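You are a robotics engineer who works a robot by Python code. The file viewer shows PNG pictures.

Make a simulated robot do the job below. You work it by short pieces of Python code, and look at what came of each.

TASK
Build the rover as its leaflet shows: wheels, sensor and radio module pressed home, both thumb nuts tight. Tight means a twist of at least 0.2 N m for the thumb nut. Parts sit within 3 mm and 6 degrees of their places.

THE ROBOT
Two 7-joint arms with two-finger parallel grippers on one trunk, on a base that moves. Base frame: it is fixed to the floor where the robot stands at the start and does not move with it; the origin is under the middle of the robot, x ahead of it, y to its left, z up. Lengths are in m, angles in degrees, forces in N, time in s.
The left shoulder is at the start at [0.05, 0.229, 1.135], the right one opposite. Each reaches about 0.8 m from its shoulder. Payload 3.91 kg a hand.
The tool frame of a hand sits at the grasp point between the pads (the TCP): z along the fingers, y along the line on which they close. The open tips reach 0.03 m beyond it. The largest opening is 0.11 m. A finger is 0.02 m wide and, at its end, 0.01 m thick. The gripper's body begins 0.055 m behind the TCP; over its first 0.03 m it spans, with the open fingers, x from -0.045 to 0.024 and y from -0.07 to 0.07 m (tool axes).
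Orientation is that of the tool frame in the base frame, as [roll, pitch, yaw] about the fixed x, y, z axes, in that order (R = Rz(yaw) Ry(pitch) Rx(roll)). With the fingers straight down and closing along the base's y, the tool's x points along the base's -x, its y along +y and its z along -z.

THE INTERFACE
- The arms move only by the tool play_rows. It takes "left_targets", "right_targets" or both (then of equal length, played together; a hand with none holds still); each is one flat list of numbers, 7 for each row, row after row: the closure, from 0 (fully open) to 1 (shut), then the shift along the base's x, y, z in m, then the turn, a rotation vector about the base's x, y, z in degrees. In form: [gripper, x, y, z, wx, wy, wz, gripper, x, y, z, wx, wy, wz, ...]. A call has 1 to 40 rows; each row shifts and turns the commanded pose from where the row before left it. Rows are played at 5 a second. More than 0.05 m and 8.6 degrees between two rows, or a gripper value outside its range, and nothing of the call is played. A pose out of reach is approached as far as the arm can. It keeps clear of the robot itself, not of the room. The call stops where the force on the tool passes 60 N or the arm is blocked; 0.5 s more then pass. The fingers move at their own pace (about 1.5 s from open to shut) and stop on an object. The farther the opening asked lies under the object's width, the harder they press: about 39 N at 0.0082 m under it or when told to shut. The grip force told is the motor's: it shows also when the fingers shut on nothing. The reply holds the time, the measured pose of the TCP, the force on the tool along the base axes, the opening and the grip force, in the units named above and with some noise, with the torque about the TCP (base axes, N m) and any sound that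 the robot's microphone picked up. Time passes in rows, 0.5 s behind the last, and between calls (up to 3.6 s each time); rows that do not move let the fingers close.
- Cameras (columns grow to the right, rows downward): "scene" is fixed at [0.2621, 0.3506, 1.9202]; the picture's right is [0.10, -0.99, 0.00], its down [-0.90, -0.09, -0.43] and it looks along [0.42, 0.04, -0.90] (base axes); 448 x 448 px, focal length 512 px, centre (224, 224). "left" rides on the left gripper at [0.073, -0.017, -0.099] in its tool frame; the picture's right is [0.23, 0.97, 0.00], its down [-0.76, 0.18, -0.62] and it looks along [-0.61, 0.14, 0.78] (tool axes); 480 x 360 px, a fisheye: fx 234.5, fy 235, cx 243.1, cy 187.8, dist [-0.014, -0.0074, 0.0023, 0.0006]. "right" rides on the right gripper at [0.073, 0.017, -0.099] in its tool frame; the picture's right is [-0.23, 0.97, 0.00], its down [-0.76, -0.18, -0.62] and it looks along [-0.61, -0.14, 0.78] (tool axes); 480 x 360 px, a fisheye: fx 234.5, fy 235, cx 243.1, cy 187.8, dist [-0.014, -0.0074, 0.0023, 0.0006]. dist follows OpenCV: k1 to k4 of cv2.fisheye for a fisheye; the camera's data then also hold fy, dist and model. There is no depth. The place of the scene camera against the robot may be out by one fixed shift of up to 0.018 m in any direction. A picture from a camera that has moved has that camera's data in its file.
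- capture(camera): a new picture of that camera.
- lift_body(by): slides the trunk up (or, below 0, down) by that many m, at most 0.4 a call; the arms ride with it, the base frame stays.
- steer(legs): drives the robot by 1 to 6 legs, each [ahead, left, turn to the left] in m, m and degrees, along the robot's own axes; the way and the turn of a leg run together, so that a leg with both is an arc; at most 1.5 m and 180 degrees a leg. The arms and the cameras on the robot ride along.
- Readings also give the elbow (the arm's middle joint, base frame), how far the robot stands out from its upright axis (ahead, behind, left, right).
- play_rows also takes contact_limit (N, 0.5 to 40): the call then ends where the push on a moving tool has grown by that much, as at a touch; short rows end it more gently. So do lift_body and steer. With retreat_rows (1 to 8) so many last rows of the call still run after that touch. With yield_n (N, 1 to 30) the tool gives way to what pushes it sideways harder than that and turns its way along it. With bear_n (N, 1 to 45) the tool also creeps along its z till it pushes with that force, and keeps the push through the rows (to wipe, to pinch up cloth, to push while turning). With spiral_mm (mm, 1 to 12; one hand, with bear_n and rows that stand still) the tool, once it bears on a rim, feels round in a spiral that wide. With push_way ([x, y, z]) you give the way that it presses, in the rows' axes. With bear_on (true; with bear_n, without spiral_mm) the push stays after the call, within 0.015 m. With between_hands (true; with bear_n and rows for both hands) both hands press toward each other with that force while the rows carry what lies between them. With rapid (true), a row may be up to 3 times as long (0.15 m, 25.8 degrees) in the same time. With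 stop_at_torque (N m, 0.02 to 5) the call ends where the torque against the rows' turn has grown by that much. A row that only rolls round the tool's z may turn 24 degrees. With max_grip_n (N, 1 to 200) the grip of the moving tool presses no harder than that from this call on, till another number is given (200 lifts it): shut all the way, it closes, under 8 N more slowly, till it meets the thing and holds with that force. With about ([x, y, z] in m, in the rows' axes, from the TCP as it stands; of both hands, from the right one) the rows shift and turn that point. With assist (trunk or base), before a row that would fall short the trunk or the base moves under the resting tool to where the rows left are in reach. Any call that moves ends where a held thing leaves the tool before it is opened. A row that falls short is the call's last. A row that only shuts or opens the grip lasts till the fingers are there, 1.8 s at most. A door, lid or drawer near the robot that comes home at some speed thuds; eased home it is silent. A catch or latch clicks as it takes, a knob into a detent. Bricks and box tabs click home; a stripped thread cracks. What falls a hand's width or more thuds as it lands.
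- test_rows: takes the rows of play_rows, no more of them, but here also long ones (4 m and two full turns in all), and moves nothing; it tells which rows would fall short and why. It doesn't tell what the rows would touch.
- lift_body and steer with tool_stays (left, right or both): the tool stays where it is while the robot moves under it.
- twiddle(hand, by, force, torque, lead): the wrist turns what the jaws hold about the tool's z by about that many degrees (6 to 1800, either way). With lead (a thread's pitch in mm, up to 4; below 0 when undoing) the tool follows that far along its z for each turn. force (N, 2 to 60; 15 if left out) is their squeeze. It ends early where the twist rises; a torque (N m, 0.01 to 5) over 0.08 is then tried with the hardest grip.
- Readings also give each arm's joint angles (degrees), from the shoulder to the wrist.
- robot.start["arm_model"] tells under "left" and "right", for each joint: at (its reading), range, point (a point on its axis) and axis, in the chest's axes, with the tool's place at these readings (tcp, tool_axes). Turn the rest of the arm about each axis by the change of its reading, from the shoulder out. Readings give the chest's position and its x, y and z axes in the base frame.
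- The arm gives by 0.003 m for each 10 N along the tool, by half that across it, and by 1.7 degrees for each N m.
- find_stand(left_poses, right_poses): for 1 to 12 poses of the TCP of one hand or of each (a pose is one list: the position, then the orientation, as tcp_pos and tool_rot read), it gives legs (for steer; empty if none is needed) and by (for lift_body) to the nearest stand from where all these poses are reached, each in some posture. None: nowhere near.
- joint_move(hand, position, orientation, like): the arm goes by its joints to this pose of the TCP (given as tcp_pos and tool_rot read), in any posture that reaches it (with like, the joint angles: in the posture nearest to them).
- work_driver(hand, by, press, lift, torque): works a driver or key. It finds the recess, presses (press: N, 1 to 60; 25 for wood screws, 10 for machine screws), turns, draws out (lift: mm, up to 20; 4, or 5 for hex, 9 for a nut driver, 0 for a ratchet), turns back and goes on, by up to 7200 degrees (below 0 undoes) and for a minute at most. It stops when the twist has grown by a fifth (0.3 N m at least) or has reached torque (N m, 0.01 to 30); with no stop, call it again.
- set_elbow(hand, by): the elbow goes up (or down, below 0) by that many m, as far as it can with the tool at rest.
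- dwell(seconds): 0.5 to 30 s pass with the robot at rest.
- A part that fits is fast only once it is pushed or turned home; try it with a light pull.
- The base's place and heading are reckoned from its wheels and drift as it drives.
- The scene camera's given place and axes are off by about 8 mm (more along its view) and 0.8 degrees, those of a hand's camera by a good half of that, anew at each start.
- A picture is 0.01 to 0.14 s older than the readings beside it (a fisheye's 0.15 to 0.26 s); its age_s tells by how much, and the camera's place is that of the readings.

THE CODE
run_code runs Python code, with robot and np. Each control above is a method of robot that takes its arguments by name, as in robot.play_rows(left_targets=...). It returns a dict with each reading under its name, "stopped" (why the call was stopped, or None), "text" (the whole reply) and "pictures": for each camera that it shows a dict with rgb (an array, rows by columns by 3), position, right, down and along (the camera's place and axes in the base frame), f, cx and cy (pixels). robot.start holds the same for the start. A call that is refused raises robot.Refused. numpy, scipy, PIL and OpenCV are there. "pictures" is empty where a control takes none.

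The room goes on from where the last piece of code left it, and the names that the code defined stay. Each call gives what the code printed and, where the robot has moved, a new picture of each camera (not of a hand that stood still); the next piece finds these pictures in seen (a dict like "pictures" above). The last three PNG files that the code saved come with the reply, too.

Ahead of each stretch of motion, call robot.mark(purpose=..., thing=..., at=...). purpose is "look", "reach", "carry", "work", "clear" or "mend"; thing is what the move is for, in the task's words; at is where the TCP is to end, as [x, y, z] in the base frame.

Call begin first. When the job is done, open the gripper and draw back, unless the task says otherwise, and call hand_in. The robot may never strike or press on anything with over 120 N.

Request:
begin()

```text
The code runs in /workdir/runs/start0.
time: 0.0
left_tcp_pos: [0.2737, 0.2221, 1.1384]
left_tool_rot: [-179.9, 0.0, 180.0]
left_wrist_force: [0.5, 0.4, -0.5]
left_torque: [-0.04, -0.02, 0.02]
left_opening: 0.1102
left_grasp_force: 0.1
left_joint angles: [-9.2, 128.1, 43.9, 129.7, -42.2, 86.4, -123.6]
left_elbow: [0.0949, 0.4646, 1.3332]
right_tcp_pos: [0.415, -0.0283, 1.1327]
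right_tool_rot: [-180.0, 0.0, 180.0]
right_wrist_force: [0.5, 0.0, -1.1]
right_torque: [-0.04, 0.01, 0.01]
right_opening: 0.1099
right_grasp_force: 0.2
right_joint angles: [103.6, 16.4, -72.5, 90.7, -75.7, 110.6, -101.0]
right_elbow: [0.3425, -0.298, 1.2137]
trunk travel left (down, up): [-0.355, 0.148]
robot x, y, heading: [0.001, 0.0007, 0.1]
stands out: [0.46, 0.295, 0.534, 0.363]
chest position: [0.0015, -0.0002, 1.1352]
chest axes: [[1.0, 0.0, 0.0], [0.0, 1.0, 0.0], [0.0, 0.0, 1.0]]
at 0 s; pictures: scene, right, left
```

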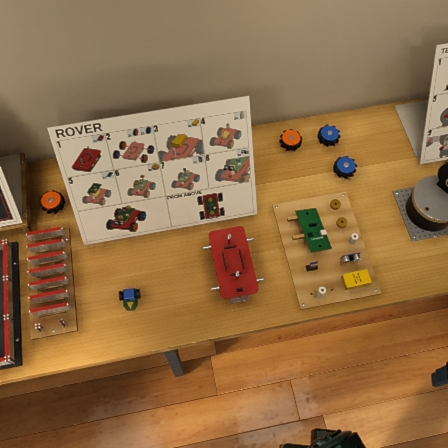

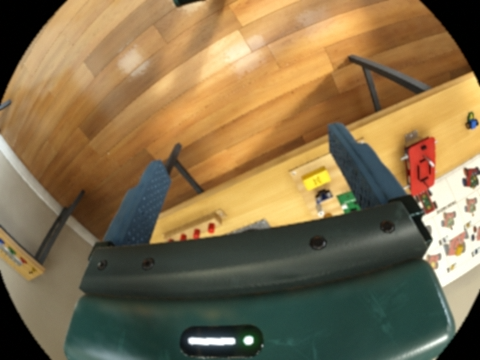

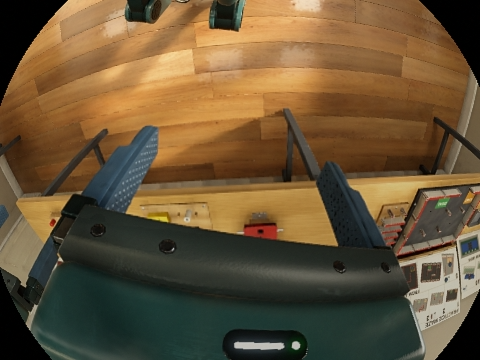

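```python
from PIL import Image
import cv2, os
print(robot.start.keys())
print(robot.start['arm_model'])
P=robot.start['pictures']
for k,v in P.items(): print(k,{a:b for a,b in v.items() if a!='rgb'})
def up(p,box,s,name):
    im=Image.fromarray(p['rgb'] if isinstance(p,dict) else p).crop(box)
    im=im.resize((int(im.width*s),int(im.height*s)),Image.LANCZOS); im.save(name)
ims=[robot.capture(camera='scene')['pictures']['scene']['rgb'].astype(float) for i in range(8)]
avg=np.mean(ims,0).astype(np.uint8)
up(avg,(40,85,270,255),5,'a.png')
up(avg,(190,110,400,320),5,'b.png')
up(avg,(0,0,448,448),2.4,'c.png')
```

```text
dict_keys(['stopped', 'text', 'time', 'left_tcp_pos', 'left_tool_rot', 'left_wrist_force', 'left_torque', 'left_opening', 'left_grasp_force', 'left_joint angles', 'left_elbow', 'right_tcp_pos', 'right_tool_rot', 'right_wrist_force', 'right_torque', 'right_opening', 'right_grasp_force', 'right_joint angles', 'right_elbow', 'trunk travel left (down, up)', 'robot x, y, heading', 'stands out', 'chest position', 'chest axes', 'pictures', 'arm_model'])
{'left': {'at': [-9.16, 128.07, 43.85, 129.66, -42.2, 86.42, -123.61], 'range': [[-66.0, 170.0], [-23.0, 147.0], [-147.0, 147.0], [2.0, 144.0], [-164.0, 164.0], [-115.0, 115.0], [-172.0, 172.0]], 'point': [[0.05, 0.1646, 0.0], [0.05, 0.229, 0.0], [0.0591, 0.3022, 0.0566], [0.0964, 0.4645, 0.1972], [0.1611, 0.3914, 0.206], [0.2738, 0.2218, 0.1932], [0.2738, 0.2218, 0.1382]], 'axis': [[0.0, -1.0, 0.0], [0.9872, 0.0, -0.1593], [-0.0982, -0.7873, -0.6087], [0.5935, 0.4446, -0.6708], [-0.5522, 0.8313, 0.0624], [0.8329, 0.5534, -0.0006], [0.0004, 0.0005, 1.0]], 'slides': [False, False, False, False, False, False, False], 'tcp': [0.2737, 0.2217, 0.0032], 'tool_axes': [[-1.0, 0.0003, 0.0004], [0.0003, 1.0, -0.0005], [-0.0004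, -0.0005, -1.0]]}, 'right': {'at': [103.65, 16.44, -72.51, 90.74, -75.72, 110.62, -101.04], 'range': [[-66.0, 170.0], [-23.0, 147.0], [-147.0, 147.0], [2.0, 144.0], [-164.0, 164.0], [-115.0, 115.0], [-172.0, 172.0]], 'point': [[0.05, -0.1646, 0.0], [0.05, -0.229, 0.0], [0.1367, -0.2553, 0.021], [0.3428, -0.2984, 0.0773], [0.3787, -0.2157, 0.1158], [0.4152, -0.0283, 0.1877], [0.4153, -0.0283, 0.1327]], 'axis': [[0.0, -1.0, 0.0], [0.2359, 0.0, -0.9718], [0.9321, -0.2829, 0.2263], [-0.3077, -0.2883, 0.9068], [0.1793, 0.9183, 0.3528], [-0.9815, 0.1917, -0.0001], [0.0002, 0.0007, -1.0]], 'slides': [False, False, False, False, False, False, False], 'tcp': [0.4153, -0.0282, -0.0023], 'tool_axes': [[-1.0, 0.0001, -0.0002], [0.0001, 1.0, 0.0007], [0.0002, 0.0007, -1.0]]}}
scene {'position': array([0.2621, 0.3506, 1.9202]), 'right': array([ 0.101 , -0.9949,  0.    ]), 'down': array([-0.9   , -0.0914, -0.4262]), 'along': array([ 0.424 ,  0.0431, -0.9046]), 'f': 512.3, 'cx': 224.0, 'cy': 224.0, 'age_s': 0.117}
right {'position': array([ 0.3428, -0.0105,  1.2316]), 'right': array([0.2266, 0.974 , 0.0017]), 'down': array([ 0.7613, -0.1782,  0.6234]), 'along': array([ 0.6075, -0.1399, -0.7819]), 'f': 234.5, 'cx': 243.1, 'cy': 187.8, 'fy': 235.0, 'dist': array([-0.014 , -0.0074,  0.0023,  0.0006]), 'model': 'fisheye', 'age_s': 0.223}
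left {'position': array([0.1997, 0.2039, 1.2361]), 'right': array([-0.2275,  0.9738, -0.0014]), 'down': array([0.7617, 0.1788, 0.6227]), 'along': array([ 0.6066,  0.1407, -0.7824]), 'f': 234.5, 'cx': 243.1, 'cy': 187.8, 'fy': 235.0, 'dist': array([-0.014 , -0.0074,  0.0023,  0.0006]), 'model': 'fisheye', 'age_s': 0.184}
at 0 s; pictures: a.png, b.png, c.png
```

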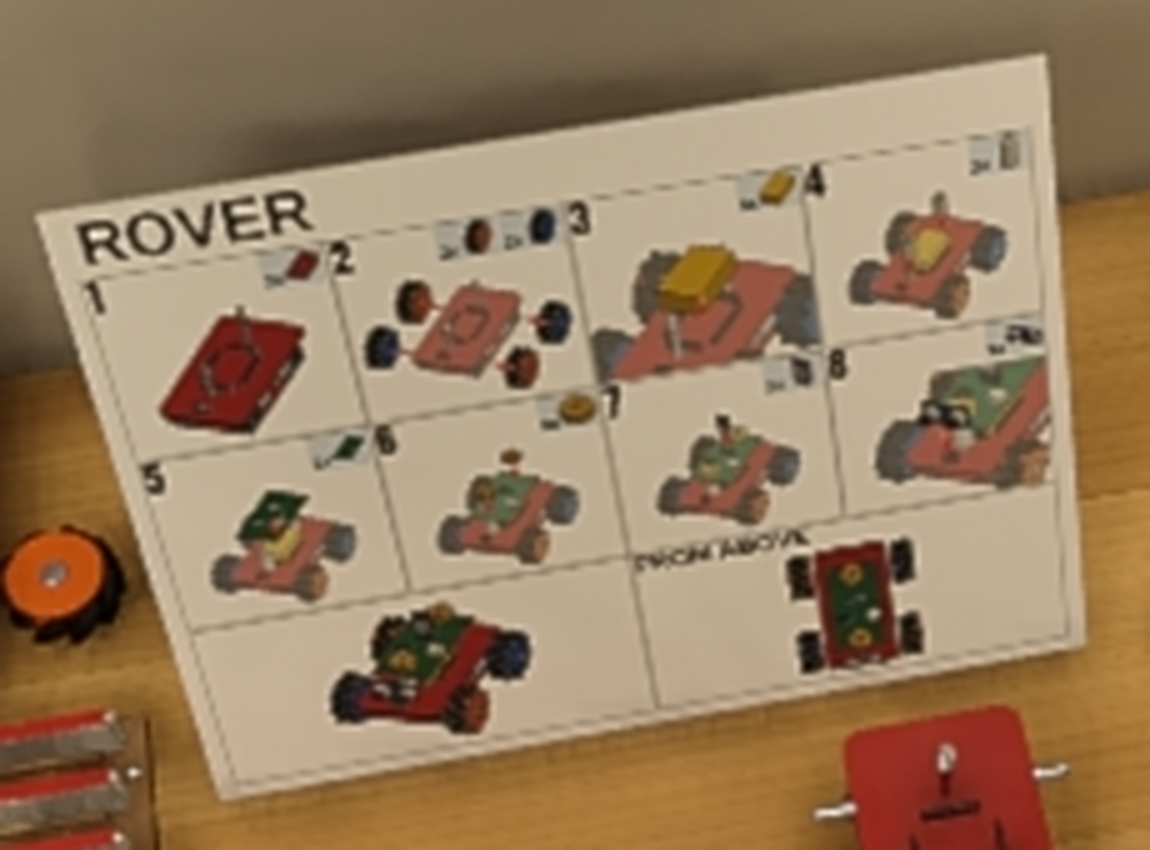

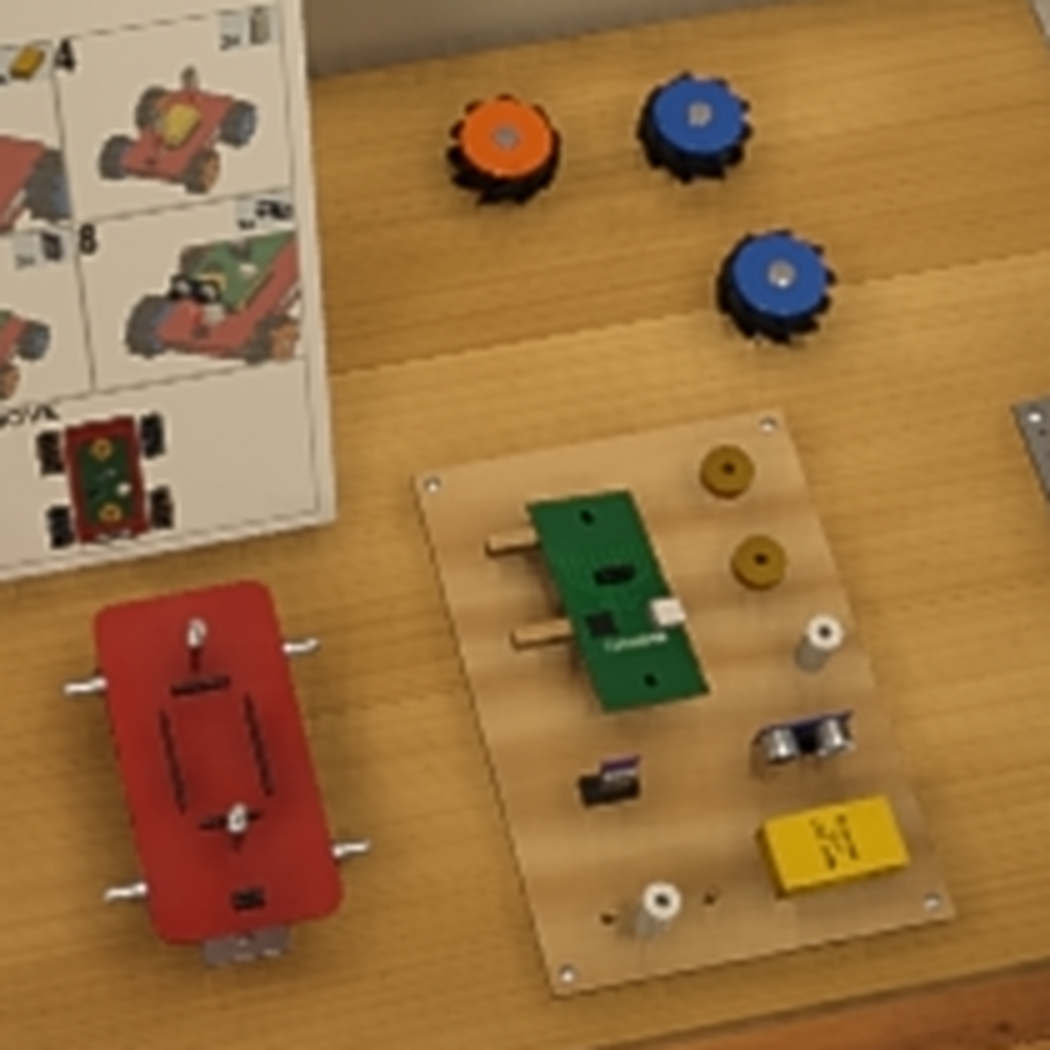

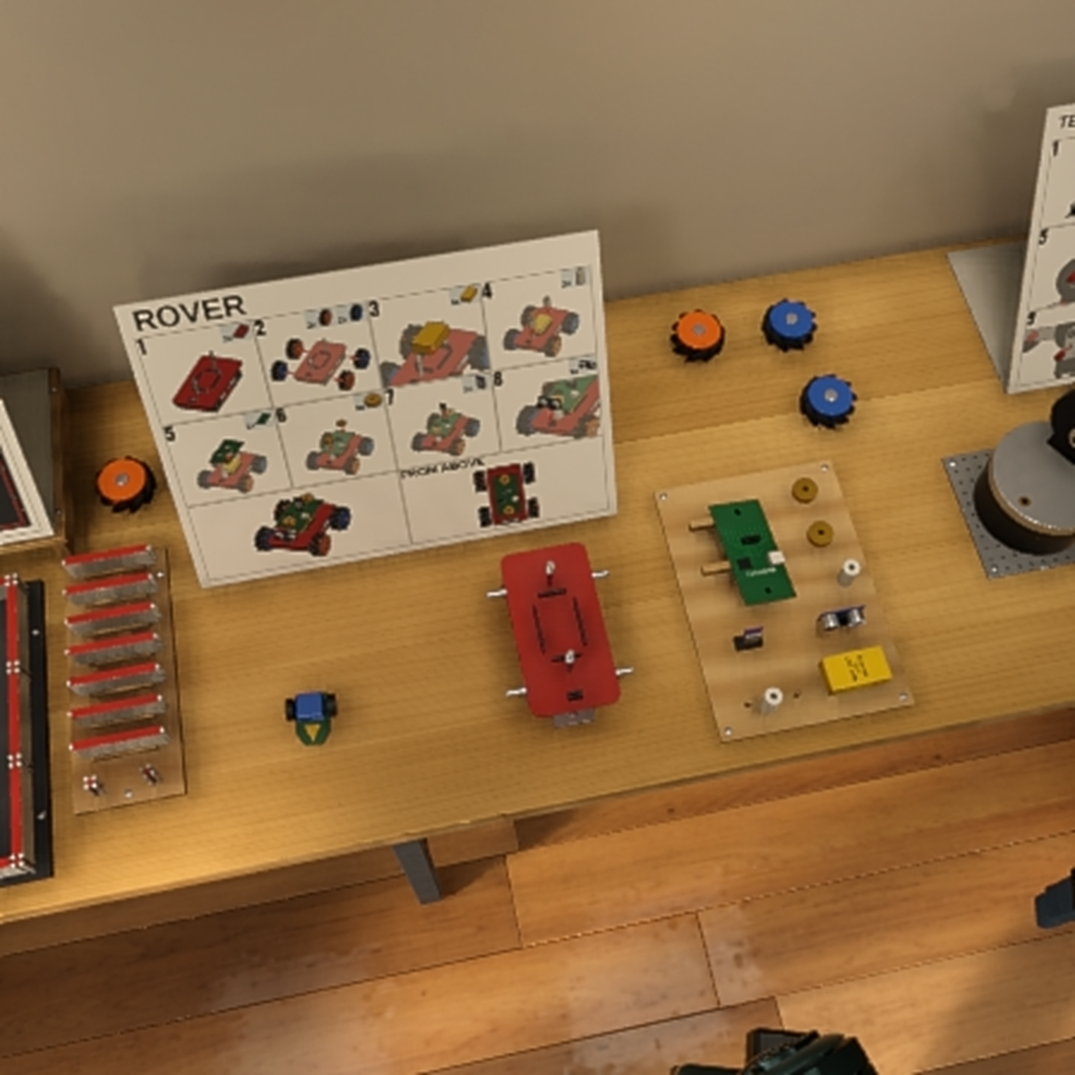

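```python
from scipy.spatial.transform import Rotation as Ro
def cap(cam,n=6):
    ps=[robot.capture(camera=cam)['pictures'][cam] for i in range(n)]
    p=dict(ps[-1]); p['rgb']=np.mean([q['rgb'].astype(float) for q in ps],0).round().astype(np.uint8)
    for k in ('position','right','down','along'): p[k]=np.mean([q[k] for q in ps],0)
    return p
def ray(p,u,v):
    if p.get('model')=='fisheye':
        x=(u-p['cx'])/p['f']; y=(v-p['cy'])/p['fy']; td=np.hypot(x,y); k=p['dist']; t=td
        for i in range(20): t=td/(1+k[0]*t**2+k[1]*t**4+k[2]*t**6+k[3]*t**8)
        s=np.sin(t)/max(td,1e-9); d=np.array([x*s,y*s,np.cos(t)])
    else:
        d=np.array([(u-p['cx'])/p['f'],(v-p['cy'])/p['f'],1.]); d/=np.linalg.norm(d)
    w=d[0]*np.array(p['right'])+d[1]*np.array(p['down'])+d[2]*np.array(p['along'])
    return w/np.linalg.norm(w)
def proj(p,X):
    d=np.array(X,float)-p['position']; c=np.array([d@p['right'],d@p['down'],d@p['along']])
    if p.get('model')=='fisheye':
        r=np.hypot(c[0],c[1]); t=np.arctan2(r,c[2]); k=p['dist']; td=t*(1+k[0]*t**2+k[1]*t**4+k[2]*t**6+k[3]*t**8)
        return np.array([p['cx']+p['f']*td*c[0]/r,p['cy']+p['fy']*td*c[1]/r])
    return np.array([p['cx']+p['f']*c[0]/c[2],p['cy']+p['f']*c[1]/c[2]])
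def onz(p,u,v,z):
    d=ray(p,u,v); return p['position']+d*(z-p['position'][2])/d[2]
def tri(obs):
    A=np.zeros((3,3));b=np.zeros(3)
    for p,u,v in obs:
        d=ray(p,u,v); M=np.eye(3)-np.outer(d,d); A+=M; b+=M@p['position']
    X=np.linalg.solve(A,b)
    return X,[np.round(proj(p,X)-[u,v],1) for p,u,v in obs]
np.set_printoptions(precision=4,suppress=True,linewidth=150)
S0=cap('scene',10);L0=cap('left');R0=cap('right')
up(L0,(120,170,360,270),5,'a.png')
up(R0,(270,90,480,290),5,'b.png')
up(S0,(100,115,210,205),10,'c.png')
```

```text
at 0 s; pictures: a.png, b.png, c.png
```

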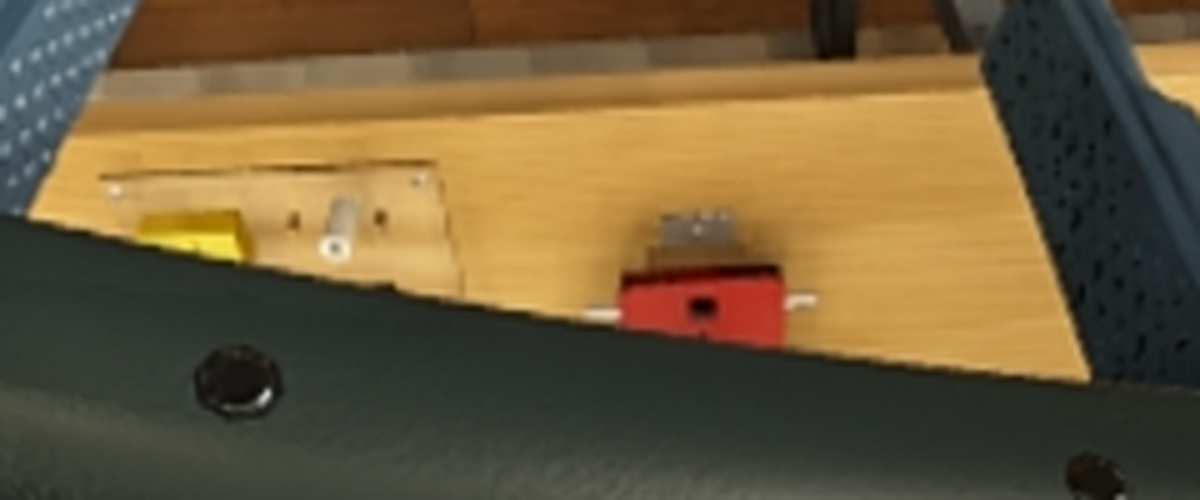

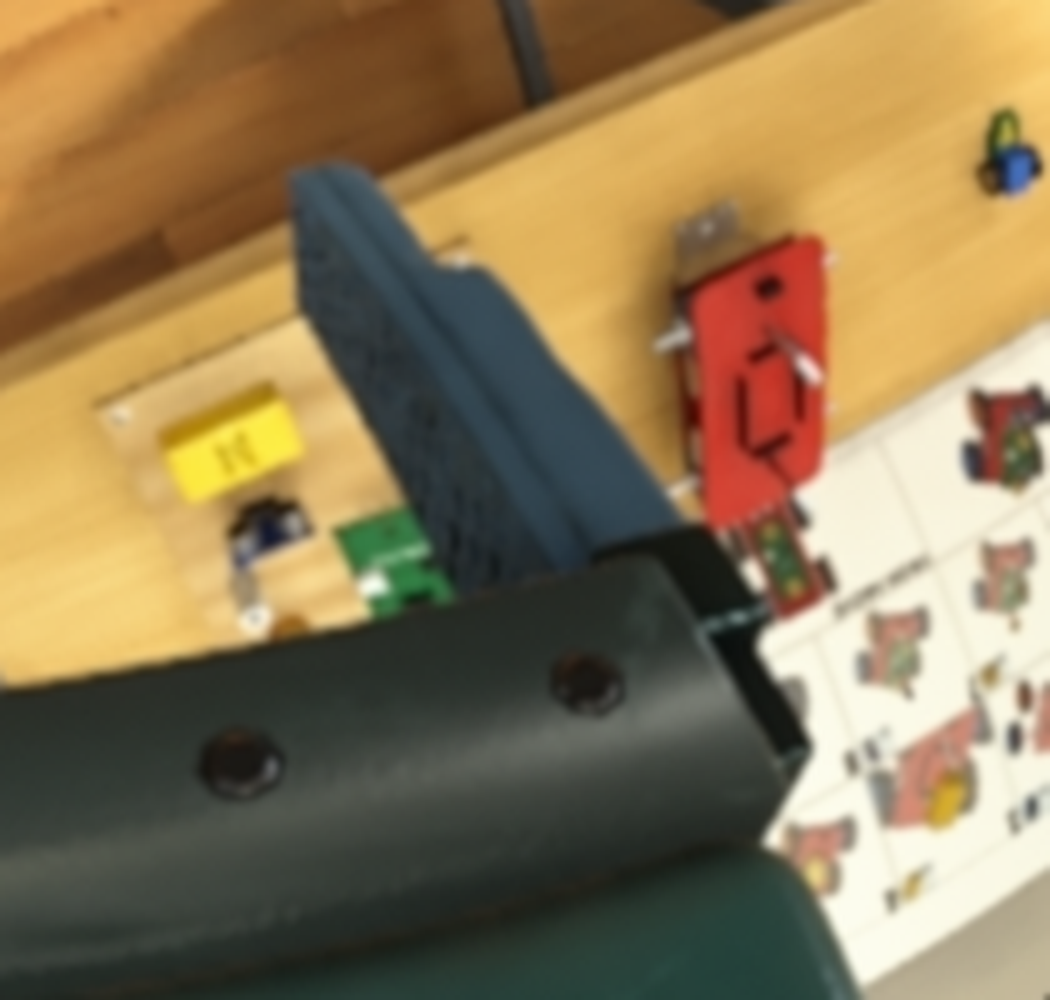

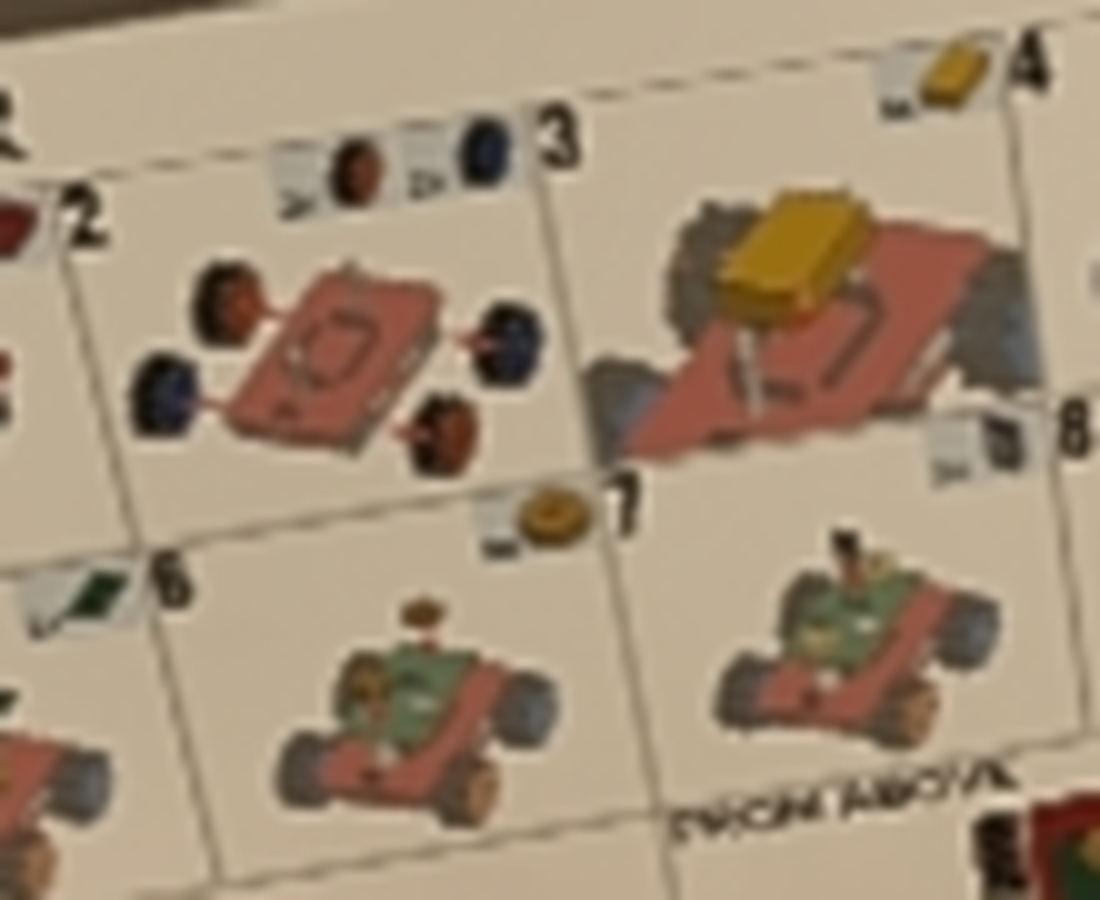

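```python
print('screw NL',tri([(S0,303.4,304.8),(L0,204.2,205.8)]))
print('screw NR',tri([(S0,376.4,290.6),(L0,143.0,208),(R0,294.2,173)]))
print('socket',tri([(S0,190+248/5,110+899/5),(L0,120+703/5,170+306/5),(R0,270+768/5,90+287/5)]))
print('stand screw',tri([(S0,190+245/5,110+944/5),(L0,120+698/5,170+229/5),(R0,270+708/5,90+229/5)]))
print('spacer top',tri([(S0,190+661/5,110+901/5),(L0,120+335/5,170+247/5)]))
print('stud top',tri([(S0,190+238/5,110+813/5),(R0,270+818/5,90+380/5)]))
print('axle NR tip',tri([(S0,190+368/5,110+847/5),(L0,120+584/5,170+314/5),(R0,270+657/5,90+347/5)]))
print('axle NL tip',tri([(S0,190+107/5,110+894/5),(L0,120+816/5,170+299/5)]))
print('toy',tri([(S0,129.5,294.5),(R0,270+1018/5,90+170/5)]))
```

```text
screw NL (array([0.6016, 0.2033, 0.8153]), [array([ 2.1, -0.2]), array([ 1.9, -0.1])])
screw NR (array([0.654 , 0.038 , 0.8111]), [array([ 3. , -0.8]), array([ 1.1, -0.8]), array([ 1.6, -0.5])])
socket (array([0.6118, 0.3472, 0.8573]), [array([ 2.2, -1.8]), array([ 1.4, -1. ]), array([ 0.7, -0.6])])
stand screw (array([0.6087, 0.3463, 0.806 ]), [array([ 2.4, -2.3]), array([ 1.3, -1.3]), array([ 1. , -0.8])])
spacer top (array([0.629 , 0.1672, 0.8456]), [array([ 2.2, -0.1]), array([ 1.9, -0. ])])
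stud top (array([0.6364, 0.3576, 0.8946]), [array([ 0.9, -1.7]), array([ 0.5, -1.7])])
axle NR tip (array([0.6457, 0.2953, 0.8432]), [array([ 2.8, -1.7]), array([ 1.6, -1.2]), array([ 1. , -0.4])])
axle NL tip (array([0.6104, 0.4093, 0.8438]), [array([ 2., -1.]), array([ 1.9, -0.6])])
toy (array([0.5887, 0.5958, 0.8139]), [array([ 0.5, -1.4]), array([ 0.2, -1.1])])
at 0 s; pictures: none, as the robot has not moved
```

```python
def sb(u,v,z): return onz(S0,190+u/5,110+v/5,z)
for n,a in dict(orange1=(507,137,.83),blue1=(699,115,.83),blue2=(781,273,.83),nut1=(728,468,.82),nut2=(760,558,.82),sp1=(825,631,.845),sp2=(661,901,.845),sensor=(805,730,.83),radio=(620,768,.84),batt=(836,838,.83),bh1=(586,516,.84),bh2=(650,680,.84),studF=(196,628,.9),studN=(238,813,.9),axFL=(67,689,.843),axFR=(318,645,.843),axNL=(107,894,.843),axNR=(368,847,.843),sock=(248,899,.858)).items():
    print(n,sb(*a))
print('orange2',onz(S0,123/2.4,482/2.4,.83))
for n,a in dict(lfBL=(203,587,.805),lfBR=(617,515,.805),edgeL=(0,920,.805),edgeR=(1075,690,.805),backL=(70,390,.805),backR=(950,250,.805),rack1=(165,545,.81),rack2=(186,793,.81),rack3=(75,812,.81)).items(): print(n,onz(S0,a[0]/2.4,a[1]/2.4,a[2]))
for z in (.9,.95,1,1.05,1.1):
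    a=onz(S0,114/2.4,306/2.4,z);b=onz(S0,598/2.4,230/2.4,z);print(z,a,b,np.linalg.norm(a-b))
def ortho(p,x0,x1,y0,y1,z,res,name=None,grid=None):
    xs=np.arange(x1,x0,-res); ys=np.arange(y1,y0,-res)
    Y,X=np.meshgrid(ys,xs); W=np.stack([X,Y,np.full_like(X,z)],-1)
    uv=projN(p,W.reshape(-1,3)).reshape(*X.shape,2).astype(np.float32)-0.5
    im=cv2.remap(p['rgb'],uv[...,0],uv[...,1],cv2.INTER_CUBIC)
    if grid:
        for g in np.arange(np.ceil(x0/grid)*grid,x1,grid):
            r=int((x1-g)/res); cv2.line(im,(0,r),(12,r),(0,255,255),1); cv2.putText(im,'%.2f'%g,(14,r+4),0,.4,(0,255,255),1)
        for g in np.arange(np.ceil(y0/grid)*grid,y1,grid):
            c=int((y1-g)/res); cv2.line(im,(c,0),(c,12),(0,255,255),1); cv2.putText(im,'%.2f'%g,(c-14,24),0,.4,(0,255,255),1)
    if name: Image.fromarray(im).save(name)
    return im
def projN(p,X):
    d=np.array(X,float)-p['position']; c=np.stack([d@p['right'],d@p['down'],d@p['along']],-1)
    if p.get('model')=='fisheye':
        r=np.hypot(c[:,0],c[:,1])+1e-12; t=np.arctan2(r,c[:,2]); k=p['dist']; td=t*(1+k[0]*t**2+k[1]*t**4+k[2]*t**6+k[3]*t**8)
        return np.stack([p['cx']+p['f']*td*c[:,0]/r,p['cy']+p['fy']*td*c[:,1]/r],-1)
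    return np.stack([p['cx']+p['f']*c[:,0]/c[:,2],p['cy']+p['f']*c[:,1]/c[:,2]],-1)
ortho(S0,.45,1.15,-.3,1.0,.82,.001,'a.png',.1);
up(S0,(175,110,260,195),12,'b.png')
up(S0,(95,180,240,245),8,'c.png')
```

```text
orange1 [1.0339 0.2559 0.83  ]
blue1 [1.0575 0.1584 0.83  ]
blue2 [0.9664 0.1165 0.83  ]
nut1 [0.8593 0.1399 0.82  ]
nut2 [0.8124 0.1243 0.82  ]
sp1 [0.7656 0.0997 0.845 ]
sp2 [0.6285 0.172  0.845 ]
sensor [0.722  0.1056 0.83  ]
radio [0.6909 0.1907 0.84  ]
batt [0.6711 0.092  0.83  ]
bh1 [0.8162 0.21   0.84  ]
bh2 [0.7353 0.1782 0.84  ]
studF [0.7136 0.3851 0.9   ]
studN [0.6305 0.3593 0.9   ]
axFL [0.7027 0.4425 0.843 ]
axFR [0.736  0.3306 0.843 ]
axNL [0.6079 0.4135 0.843 ]
axNR [0.6411 0.3011 0.843 ]
sock [0.607  0.3518 0.858 ]
orange2 [0.7924 0.8219 0.83  ]
lfBL [0.6981 0.7259 0.805 ]
lfBR [0.8181 0.3264 0.805 ]
edgeL [0.3695 0.8341 0.805 ]
edgeR [ 0.6775 -0.1189  0.805 ]
backL [0.9071 0.9157 0.805 ]
backR [ 1.1882 -0.0224  0.805 ]
rack1 [0.7369 0.7717 0.81  ]
rack2 [0.4948 0.6956 0.81  ]
rack3 [0.4677 0.7915 0.81  ]
0.9 [0.9536 0.8495 0.9   ] [1.0984 0.3725 0.9   ] 0.49850529685553485
0.95 [0.9197 0.825  0.95  ] [1.0574 0.3714 0.95  ] 0.4740735532339148
1 [0.8858 0.8006 1.    ] [1.0164 0.3703 1.    ] 0.4496418096122948
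1.05 [0.8519 0.7761 1.05  ] [0.9754 0.3692 1.05  ] 0.42521006599067473
1.1 [0.818  0.7517 1.1   ] [0.9344 0.3682 1.1   ] 0.40077832236905475
at 0 s; pictures: a.png, b.png, c.png
```

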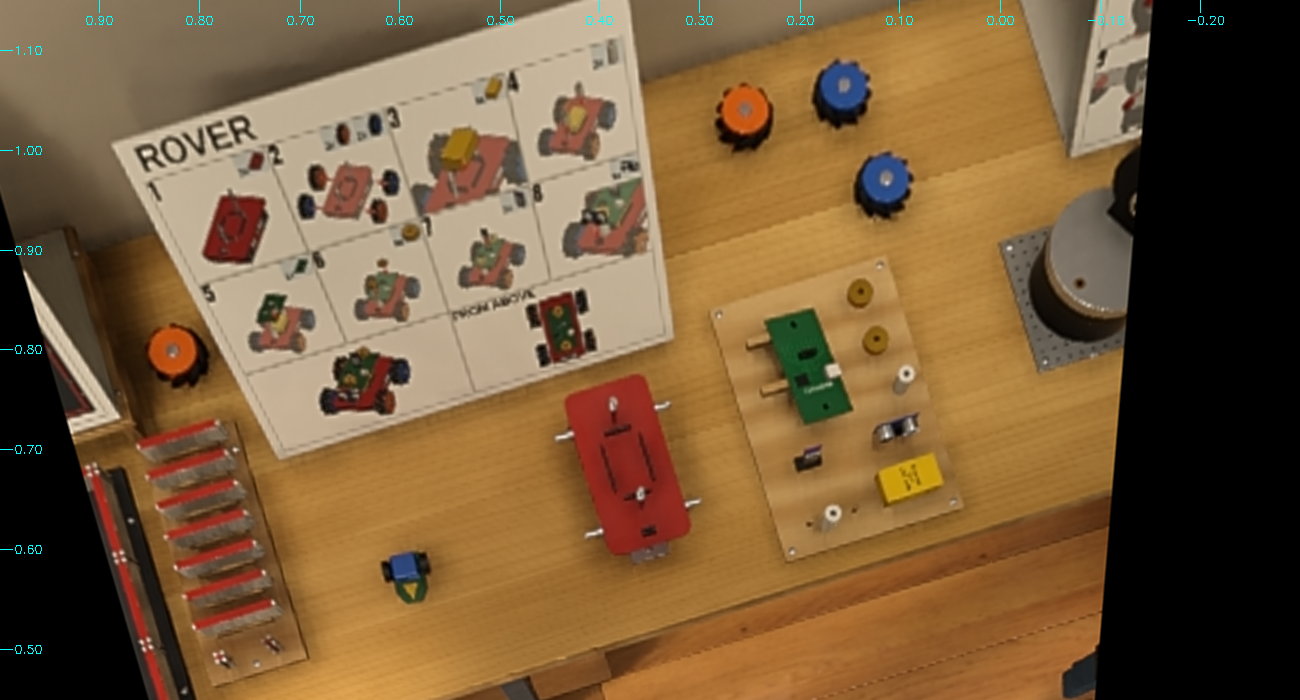

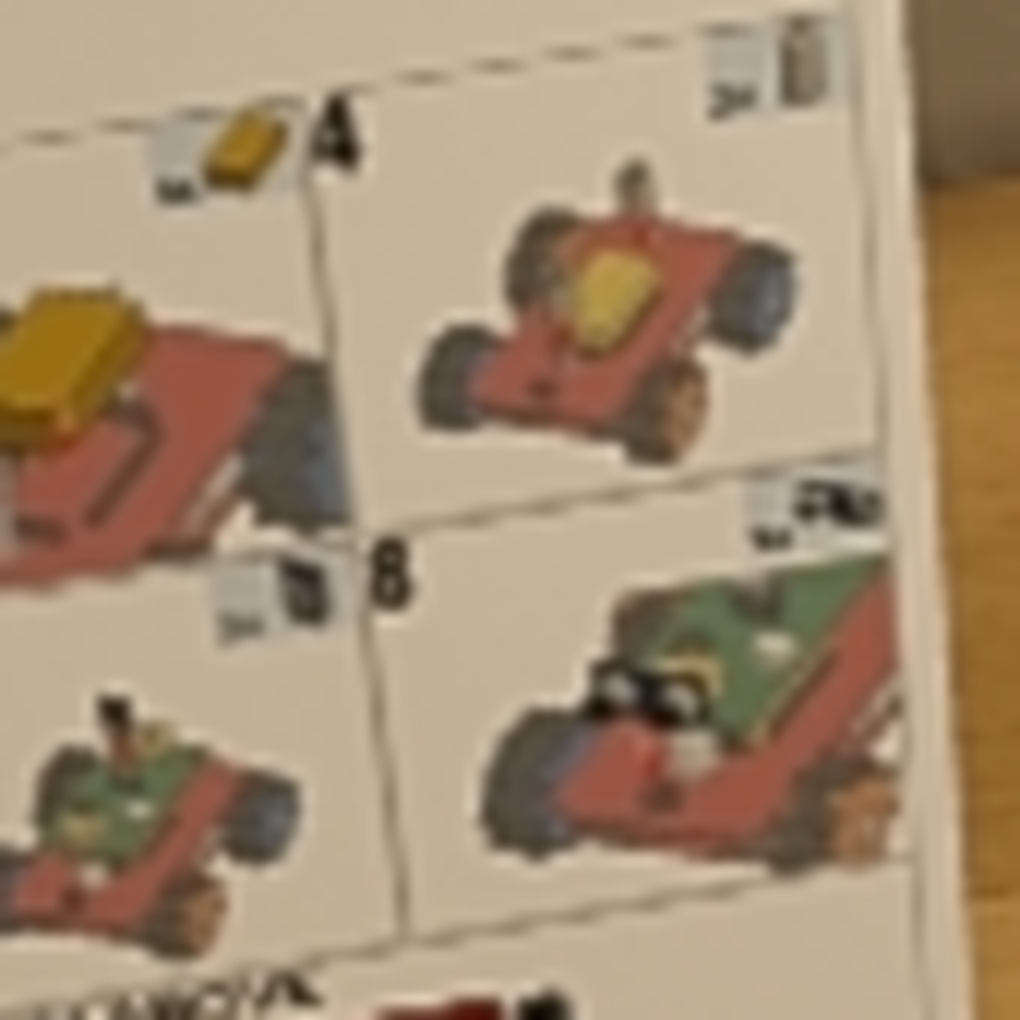

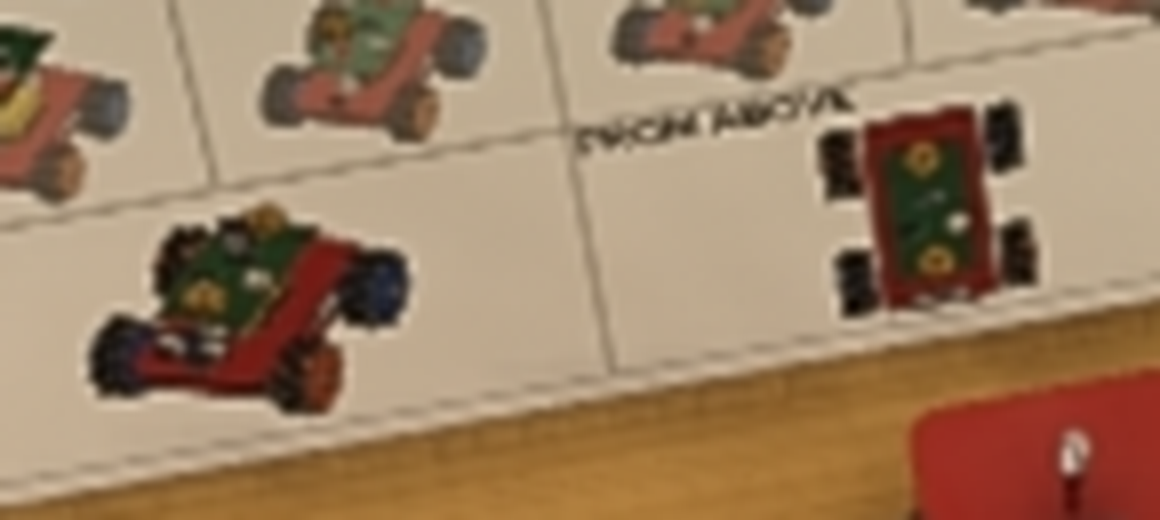

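```python
TH=np.radians(17.0); C0=np.array([.672,.372,0]); U=np.array([np.cos(TH),np.sin(TH),0]); V=np.array([-np.sin(TH),np.cos(TH),0]); Z=np.array([0,0,1.])
def T(X): d=np.array(X)-C0; return np.array([d@U,d@V,d[2]])
def W(u,v,z): return C0+u*U+v*V+z*Z
print('base wheels',onz(L0,145,22,.05),onz(L0,226,29,.05),onz(L0,226,29,.15))
print('leg foot',onz(L0,286,110,0),T(onz(L0,286,110,0)), T(onz(S0,428/2.4,900/2.4,0)),T(onz(R0,351,58,0)))
print('leg foot R',T(onz(L0,105,130,0)),T(onz(R0,179,145,0)))
print('leaflet top R',tri([(S0,598/2.4,230/2.4),(R0,270+862/5,90+985/5)]))
up(L0,(360,170,480,340),6,'a.png')
up(S0,(0,110,110,260),7,'b.png')
up(S0,(360,30,448,260),4,'c.png')
```

```text
base wheels [ 0.2141 -0.2914  0.05  ] [0.2068 0.1211 0.05  ] [0.2062 0.1281 0.15  ]
leg foot [0.5672 0.5327 0.    ] [-0.0533  0.1844  0.    ] [-0.0742  0.2047  0.    ] [-0.0547  0.1875 -0.    ]
leg foot R [-0.0512 -0.945   0.    ] [-0.0578 -0.93    0.    ]
leaflet top R (array([0.9209, 0.3831, 1.0888]), [array([-8.2,  8.4]), array([-4.6,  7.4])])
at 0 s; pictures: a.png, b.png, c.png
```

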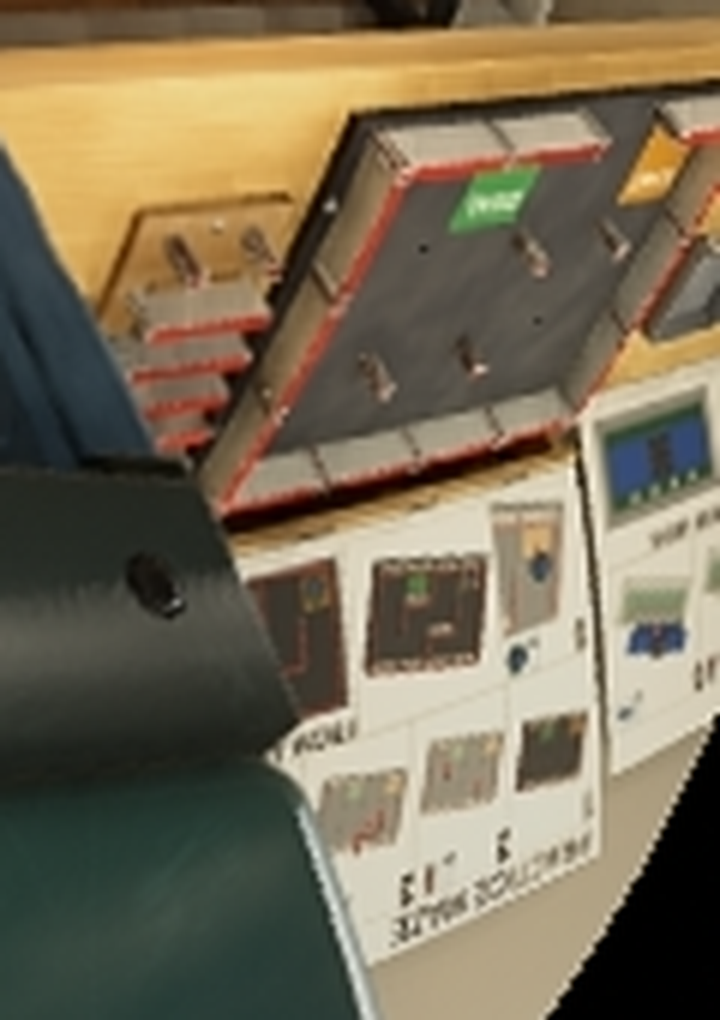

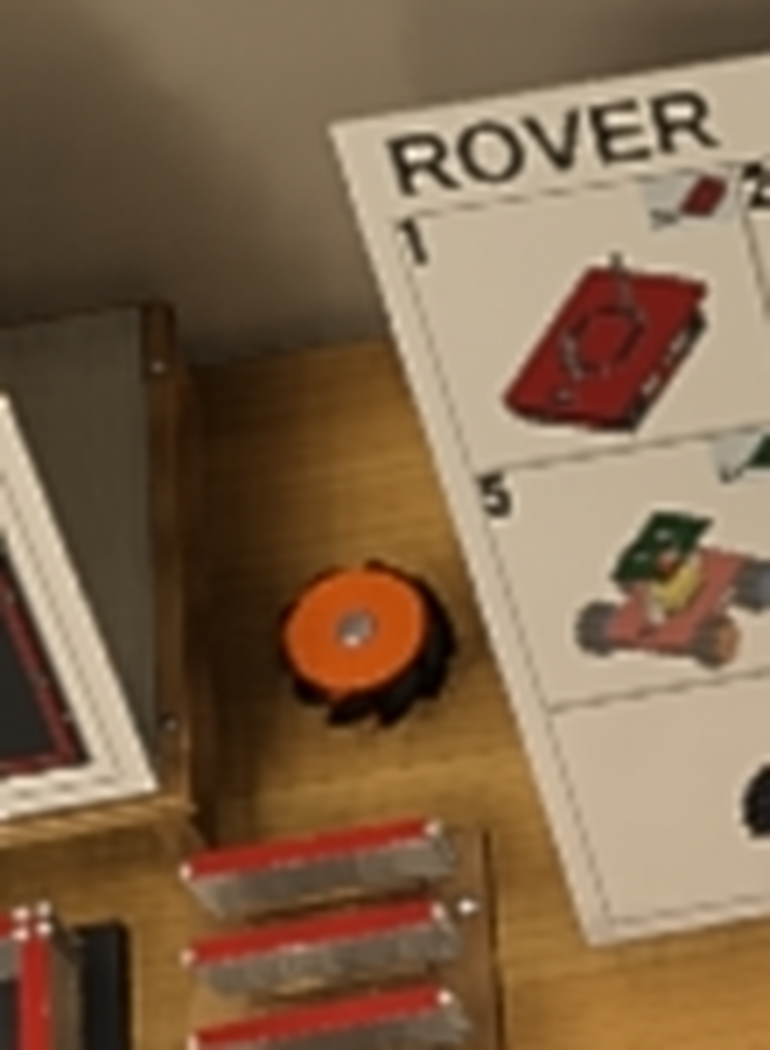

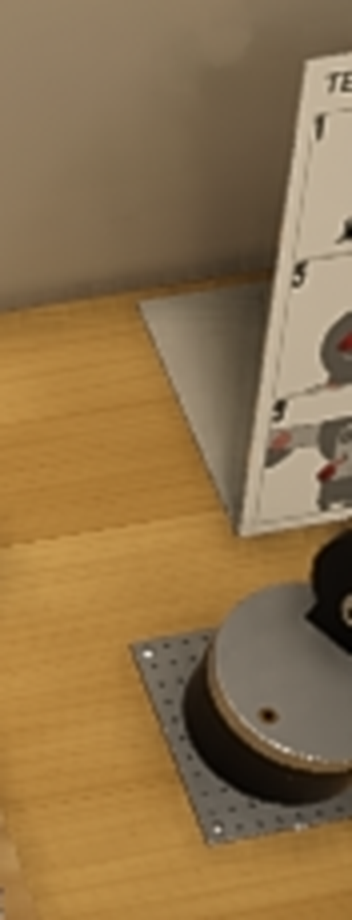

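```python
from scipy.optimize import least_squares
AM=robot.start['arm_model']
def fk(hand,q,full=False):
    m=AM[hand]; R=np.eye(3); t=np.zeros(3); pts=[]
    for i in range(7):
        a=np.array(m['axis'][i]); a/=np.linalg.norm(a); p=np.array(m['point'][i]); pts.append(R@p+t)
        Ri=Ro.from_rotvec(a*np.radians(q[i]-m['at'][i])).as_matrix()
        t=t+R@(p-Ri@p); R=R@Ri
    out=(R@np.array(m['tcp'])+t, R@np.array(m['tool_axes']).T)
    return out+(pts,) if full else out
def ik(hand,p,R,q0,w=1e-3):
    lo,hi=np.array(AM[hand]['range']).T; q0=np.clip(q0,lo+2.1,hi-2.1)
    def f(q):
        a,B=fk(hand,q); return np.r_[(a-p)*1000,np.degrees(Ro.from_matrix(B@R.T).as_rotvec())*3,w*(q-q0)]
    s=least_squares(f,q0,bounds=(lo+2,hi-2),max_nfev=60); return s.x,np.linalg.norm(s.fun[:6])
def frame(z,x):
    z=np.array(z,float); z/=np.linalg.norm(z); x=np.array(x,float); x=x-z*(x@z); x/=np.linalg.norm(x); return np.c_[x,np.cross(z,x),z]
def rpy(R): return Ro.from_matrix(R).as_euler('xyz',degrees=True)
def Rm(e): return Ro.from_euler('xyz',e,degrees=True).as_matrix()
sd=lambda a:np.sin(np.radians(a)); cd=lambda a:np.cos(np.radians(a))
def Rpick(yaw,a):
    s=U*cd(yaw)+V*sd(yaw); return frame(-Z*cd(a)+s*sd(a),-Z*sd(a)-s*cd(a))
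def Rplace(side,a):  # side +1 = left side of chassis
    d=-side*V; return frame(d*cd(a)-Z*sd(a),d*sd(a)+Z*cd(a))
for x in (.2,.15,.1,.05): print(x,proj(L0,[x,0,.8]),proj(L0,[x,0.1,.8]))
def pose(c,R,off=.02): return list(c-R[:,2]*off)+list(rpy(R))
Lp=[pose(W(.246,.395,.82),Rpick(0,28)),pose(W(.05,.08,.843),Rplace(1,28)),pose(W(-.05,.08,.843),Rplace(1,30)),pose(W(.207,-.33,.82),Rpick(-35,30))]
Rp=[pose(W(.312,-.217,.82),Rpick(0,37)),pose(W(.306,-.317,.82),Rpick(0,37)),pose(W(.05,-.08,.843),Rplace(-1,37)),pose(W(-.05,-.08,.843),Rplace(-1,37)),pose(W(-.1,-.18,.83),Rpick(0,0)),pose(W(.11,-.28,.82),Rpick(0,0)),pose(W(.045,0,.9),Rpick(0,0))]
r=robot.find_stand(left_poses=Lp,right_poses=Rp); print(r['text'])
r=robot.find_stand(left_poses=Lp[:3],right_poses=Rp); print(r['text'])
for z in (.805,.85,.88,.9,.92): print(z,T(onz(S0,190/7,110+800/7,z)),T(onz(S0,172/7,110+305/7,z)),T(onz(S0,156/7,110+790/7,z)))
print(T(onz(S0,215/7,110+850/7,.805)))
```

```text
0.2 [134.9814  19.386 ] [185.6878  22.0557]
0.15 [139.293   -4.9803] [191.2229  -3.232 ]
0.1 [144.5485 -28.5593] [197.3832 -27.5368]
0.05 [150.5932 -50.9271] [203.9902 -50.3645]
legs: [[0.375, 0.225, 0.0]]
by: 0.0
legs: [[0.375, 0.225, 0.0], [0.0, 0.0, 15.0]]
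by: 0.0
0.805 [0.2084 0.4621 0.805 ] [0.4134 0.4618 0.805 ] [0.2146 0.4734 0.805 ]
0.85 [0.184  0.4475 0.85  ] [0.3806 0.4472 0.85  ] [0.1898 0.4583 0.85  ]
0.88 [0.1676 0.4377 0.88  ] [0.3588 0.4375 0.88  ] [0.1733 0.4483 0.88  ]
0.9 [0.1568 0.4312 0.9   ] [0.3442 0.431  0.9   ] [0.1624 0.4416 0.9   ]
0.92 [0.1459 0.4247 0.92  ] [0.3297 0.4245 0.92  ] [0.1514 0.4349 0.92  ]
[0.1877 0.4544 0.805 ]
at 0 s; pictures: scene
```

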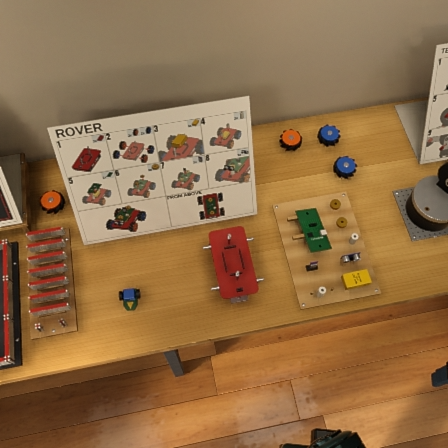

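```python
def chk(u0,v0,zc,hd=17):
    c=W(u0,v0,zc); Rc=Ro.from_euler('z',hd,degrees=True).as_matrix()
    for hand,PP in (('left',Lp),('right',Rp)):
        for p in PP:
            q0=np.array([60,60,-40,80,-60,70,-90.]) if hand=='right' else np.array([60,60,40,80,-60,70,-90.])
            best=None
            for q in (np.array(AM[hand]['at']),q0):
                s=ik(hand,Rc.T@(np.array(p[:3])-c),Rc.T@Rm(p[3:]),q)
                if best is None or s[1]<best[1]-.1: best=s
            print(hand,T(p[:3]).round(2),best[0].round(),round(best[1],1))
chk(-.36,-.07,1.10)
def toolpt(p,tcp,R,u,v,ax,val):
    o=R.T@(p['position']-tcp); d=R.T@ray(p,u,v); return o+d*(val-o[ax])/d[ax]
tL=np.array(robot.start['left_tcp_pos']);RL=Rm(robot.start['left_tool_rot'])
for uv in [(84,205),(392,249),(72,195),(408,268),(58,260),(402,292),(30,330)]:
    print(uv,toolpt(L0,tL,RL,*uv,2,-.055),toolpt(L0,tL,RL,*uv,0,.024))
up(L0,(0,0,480,360),2.5,'a.png');up(R0,(0,0,480,360),2.5,'b.png')
```

```text
left [0.24 0.39 0.84] [  68.   60.  -73.   70. -104.   56. -170.] 0.0
left [0.05 0.1  0.85] [ -64.  136.   18.  104.   29.   44. -141.] 0.0
left [-0.05  0.1   0.85] [ -64.  111.   26.  125.  -12.   29. -114.] 0.0
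left [ 0.2  -0.32  0.84] [  76.  -21.  -90.   44. -121.   53. -144.] 28.6
right [ 0.3  -0.22  0.84] [  77.   27.  -90.   73. -130.   58. -122.] 0.0
right [ 0.29 -0.32  0.84] [  78.   40.  -91.   77. -125.   52. -130.] 0.0
right [ 0.05 -0.1   0.86] [ 62.  45. -80. 109. -79.  42. -43.] 0.0
right [-0.05 -0.1   0.86] [ 62.  53. -88. 130. -98.  34. -23.] 0.0
right [-0.1  -0.18  0.85] [  75.   39.  -91.  140. -105.   92.  -80.] 0.0
right [ 0.11 -0.28  0.84] [  79.   46.  -88.   99.  -98.   85. -127.] 0.0
right [0.04 0.   0.92] [ 88.   3. -86.  89. -92.  94. -95.] 0.0
(84, 205) [ 0.0236 -0.0558 -0.055 ] [ 0.024  -0.0555 -0.0554]
(392, 249) [ 0.0251  0.0504 -0.055 ] [ 0.024   0.0519 -0.054 ]
(72, 195) [ 0.0266 -0.0597 -0.055 ] [ 0.024  -0.062  -0.0526]
(408, 268) [ 0.0121  0.0746 -0.055 ] [ 0.024   0.0567 -0.0632]
(58, 260) [-0.022  -0.0867 -0.055 ] [ 0.024  -0.054  -0.0754]
(402, 292) [-0.013   0.0962 -0.055 ] [ 0.024   0.0475 -0.0731]
(30, 330) [-1.0044 -0.7827 -0.055 ] [ 0.024  -0.0538 -0.0957]
at 0 s; pictures: a.png, b.png
```

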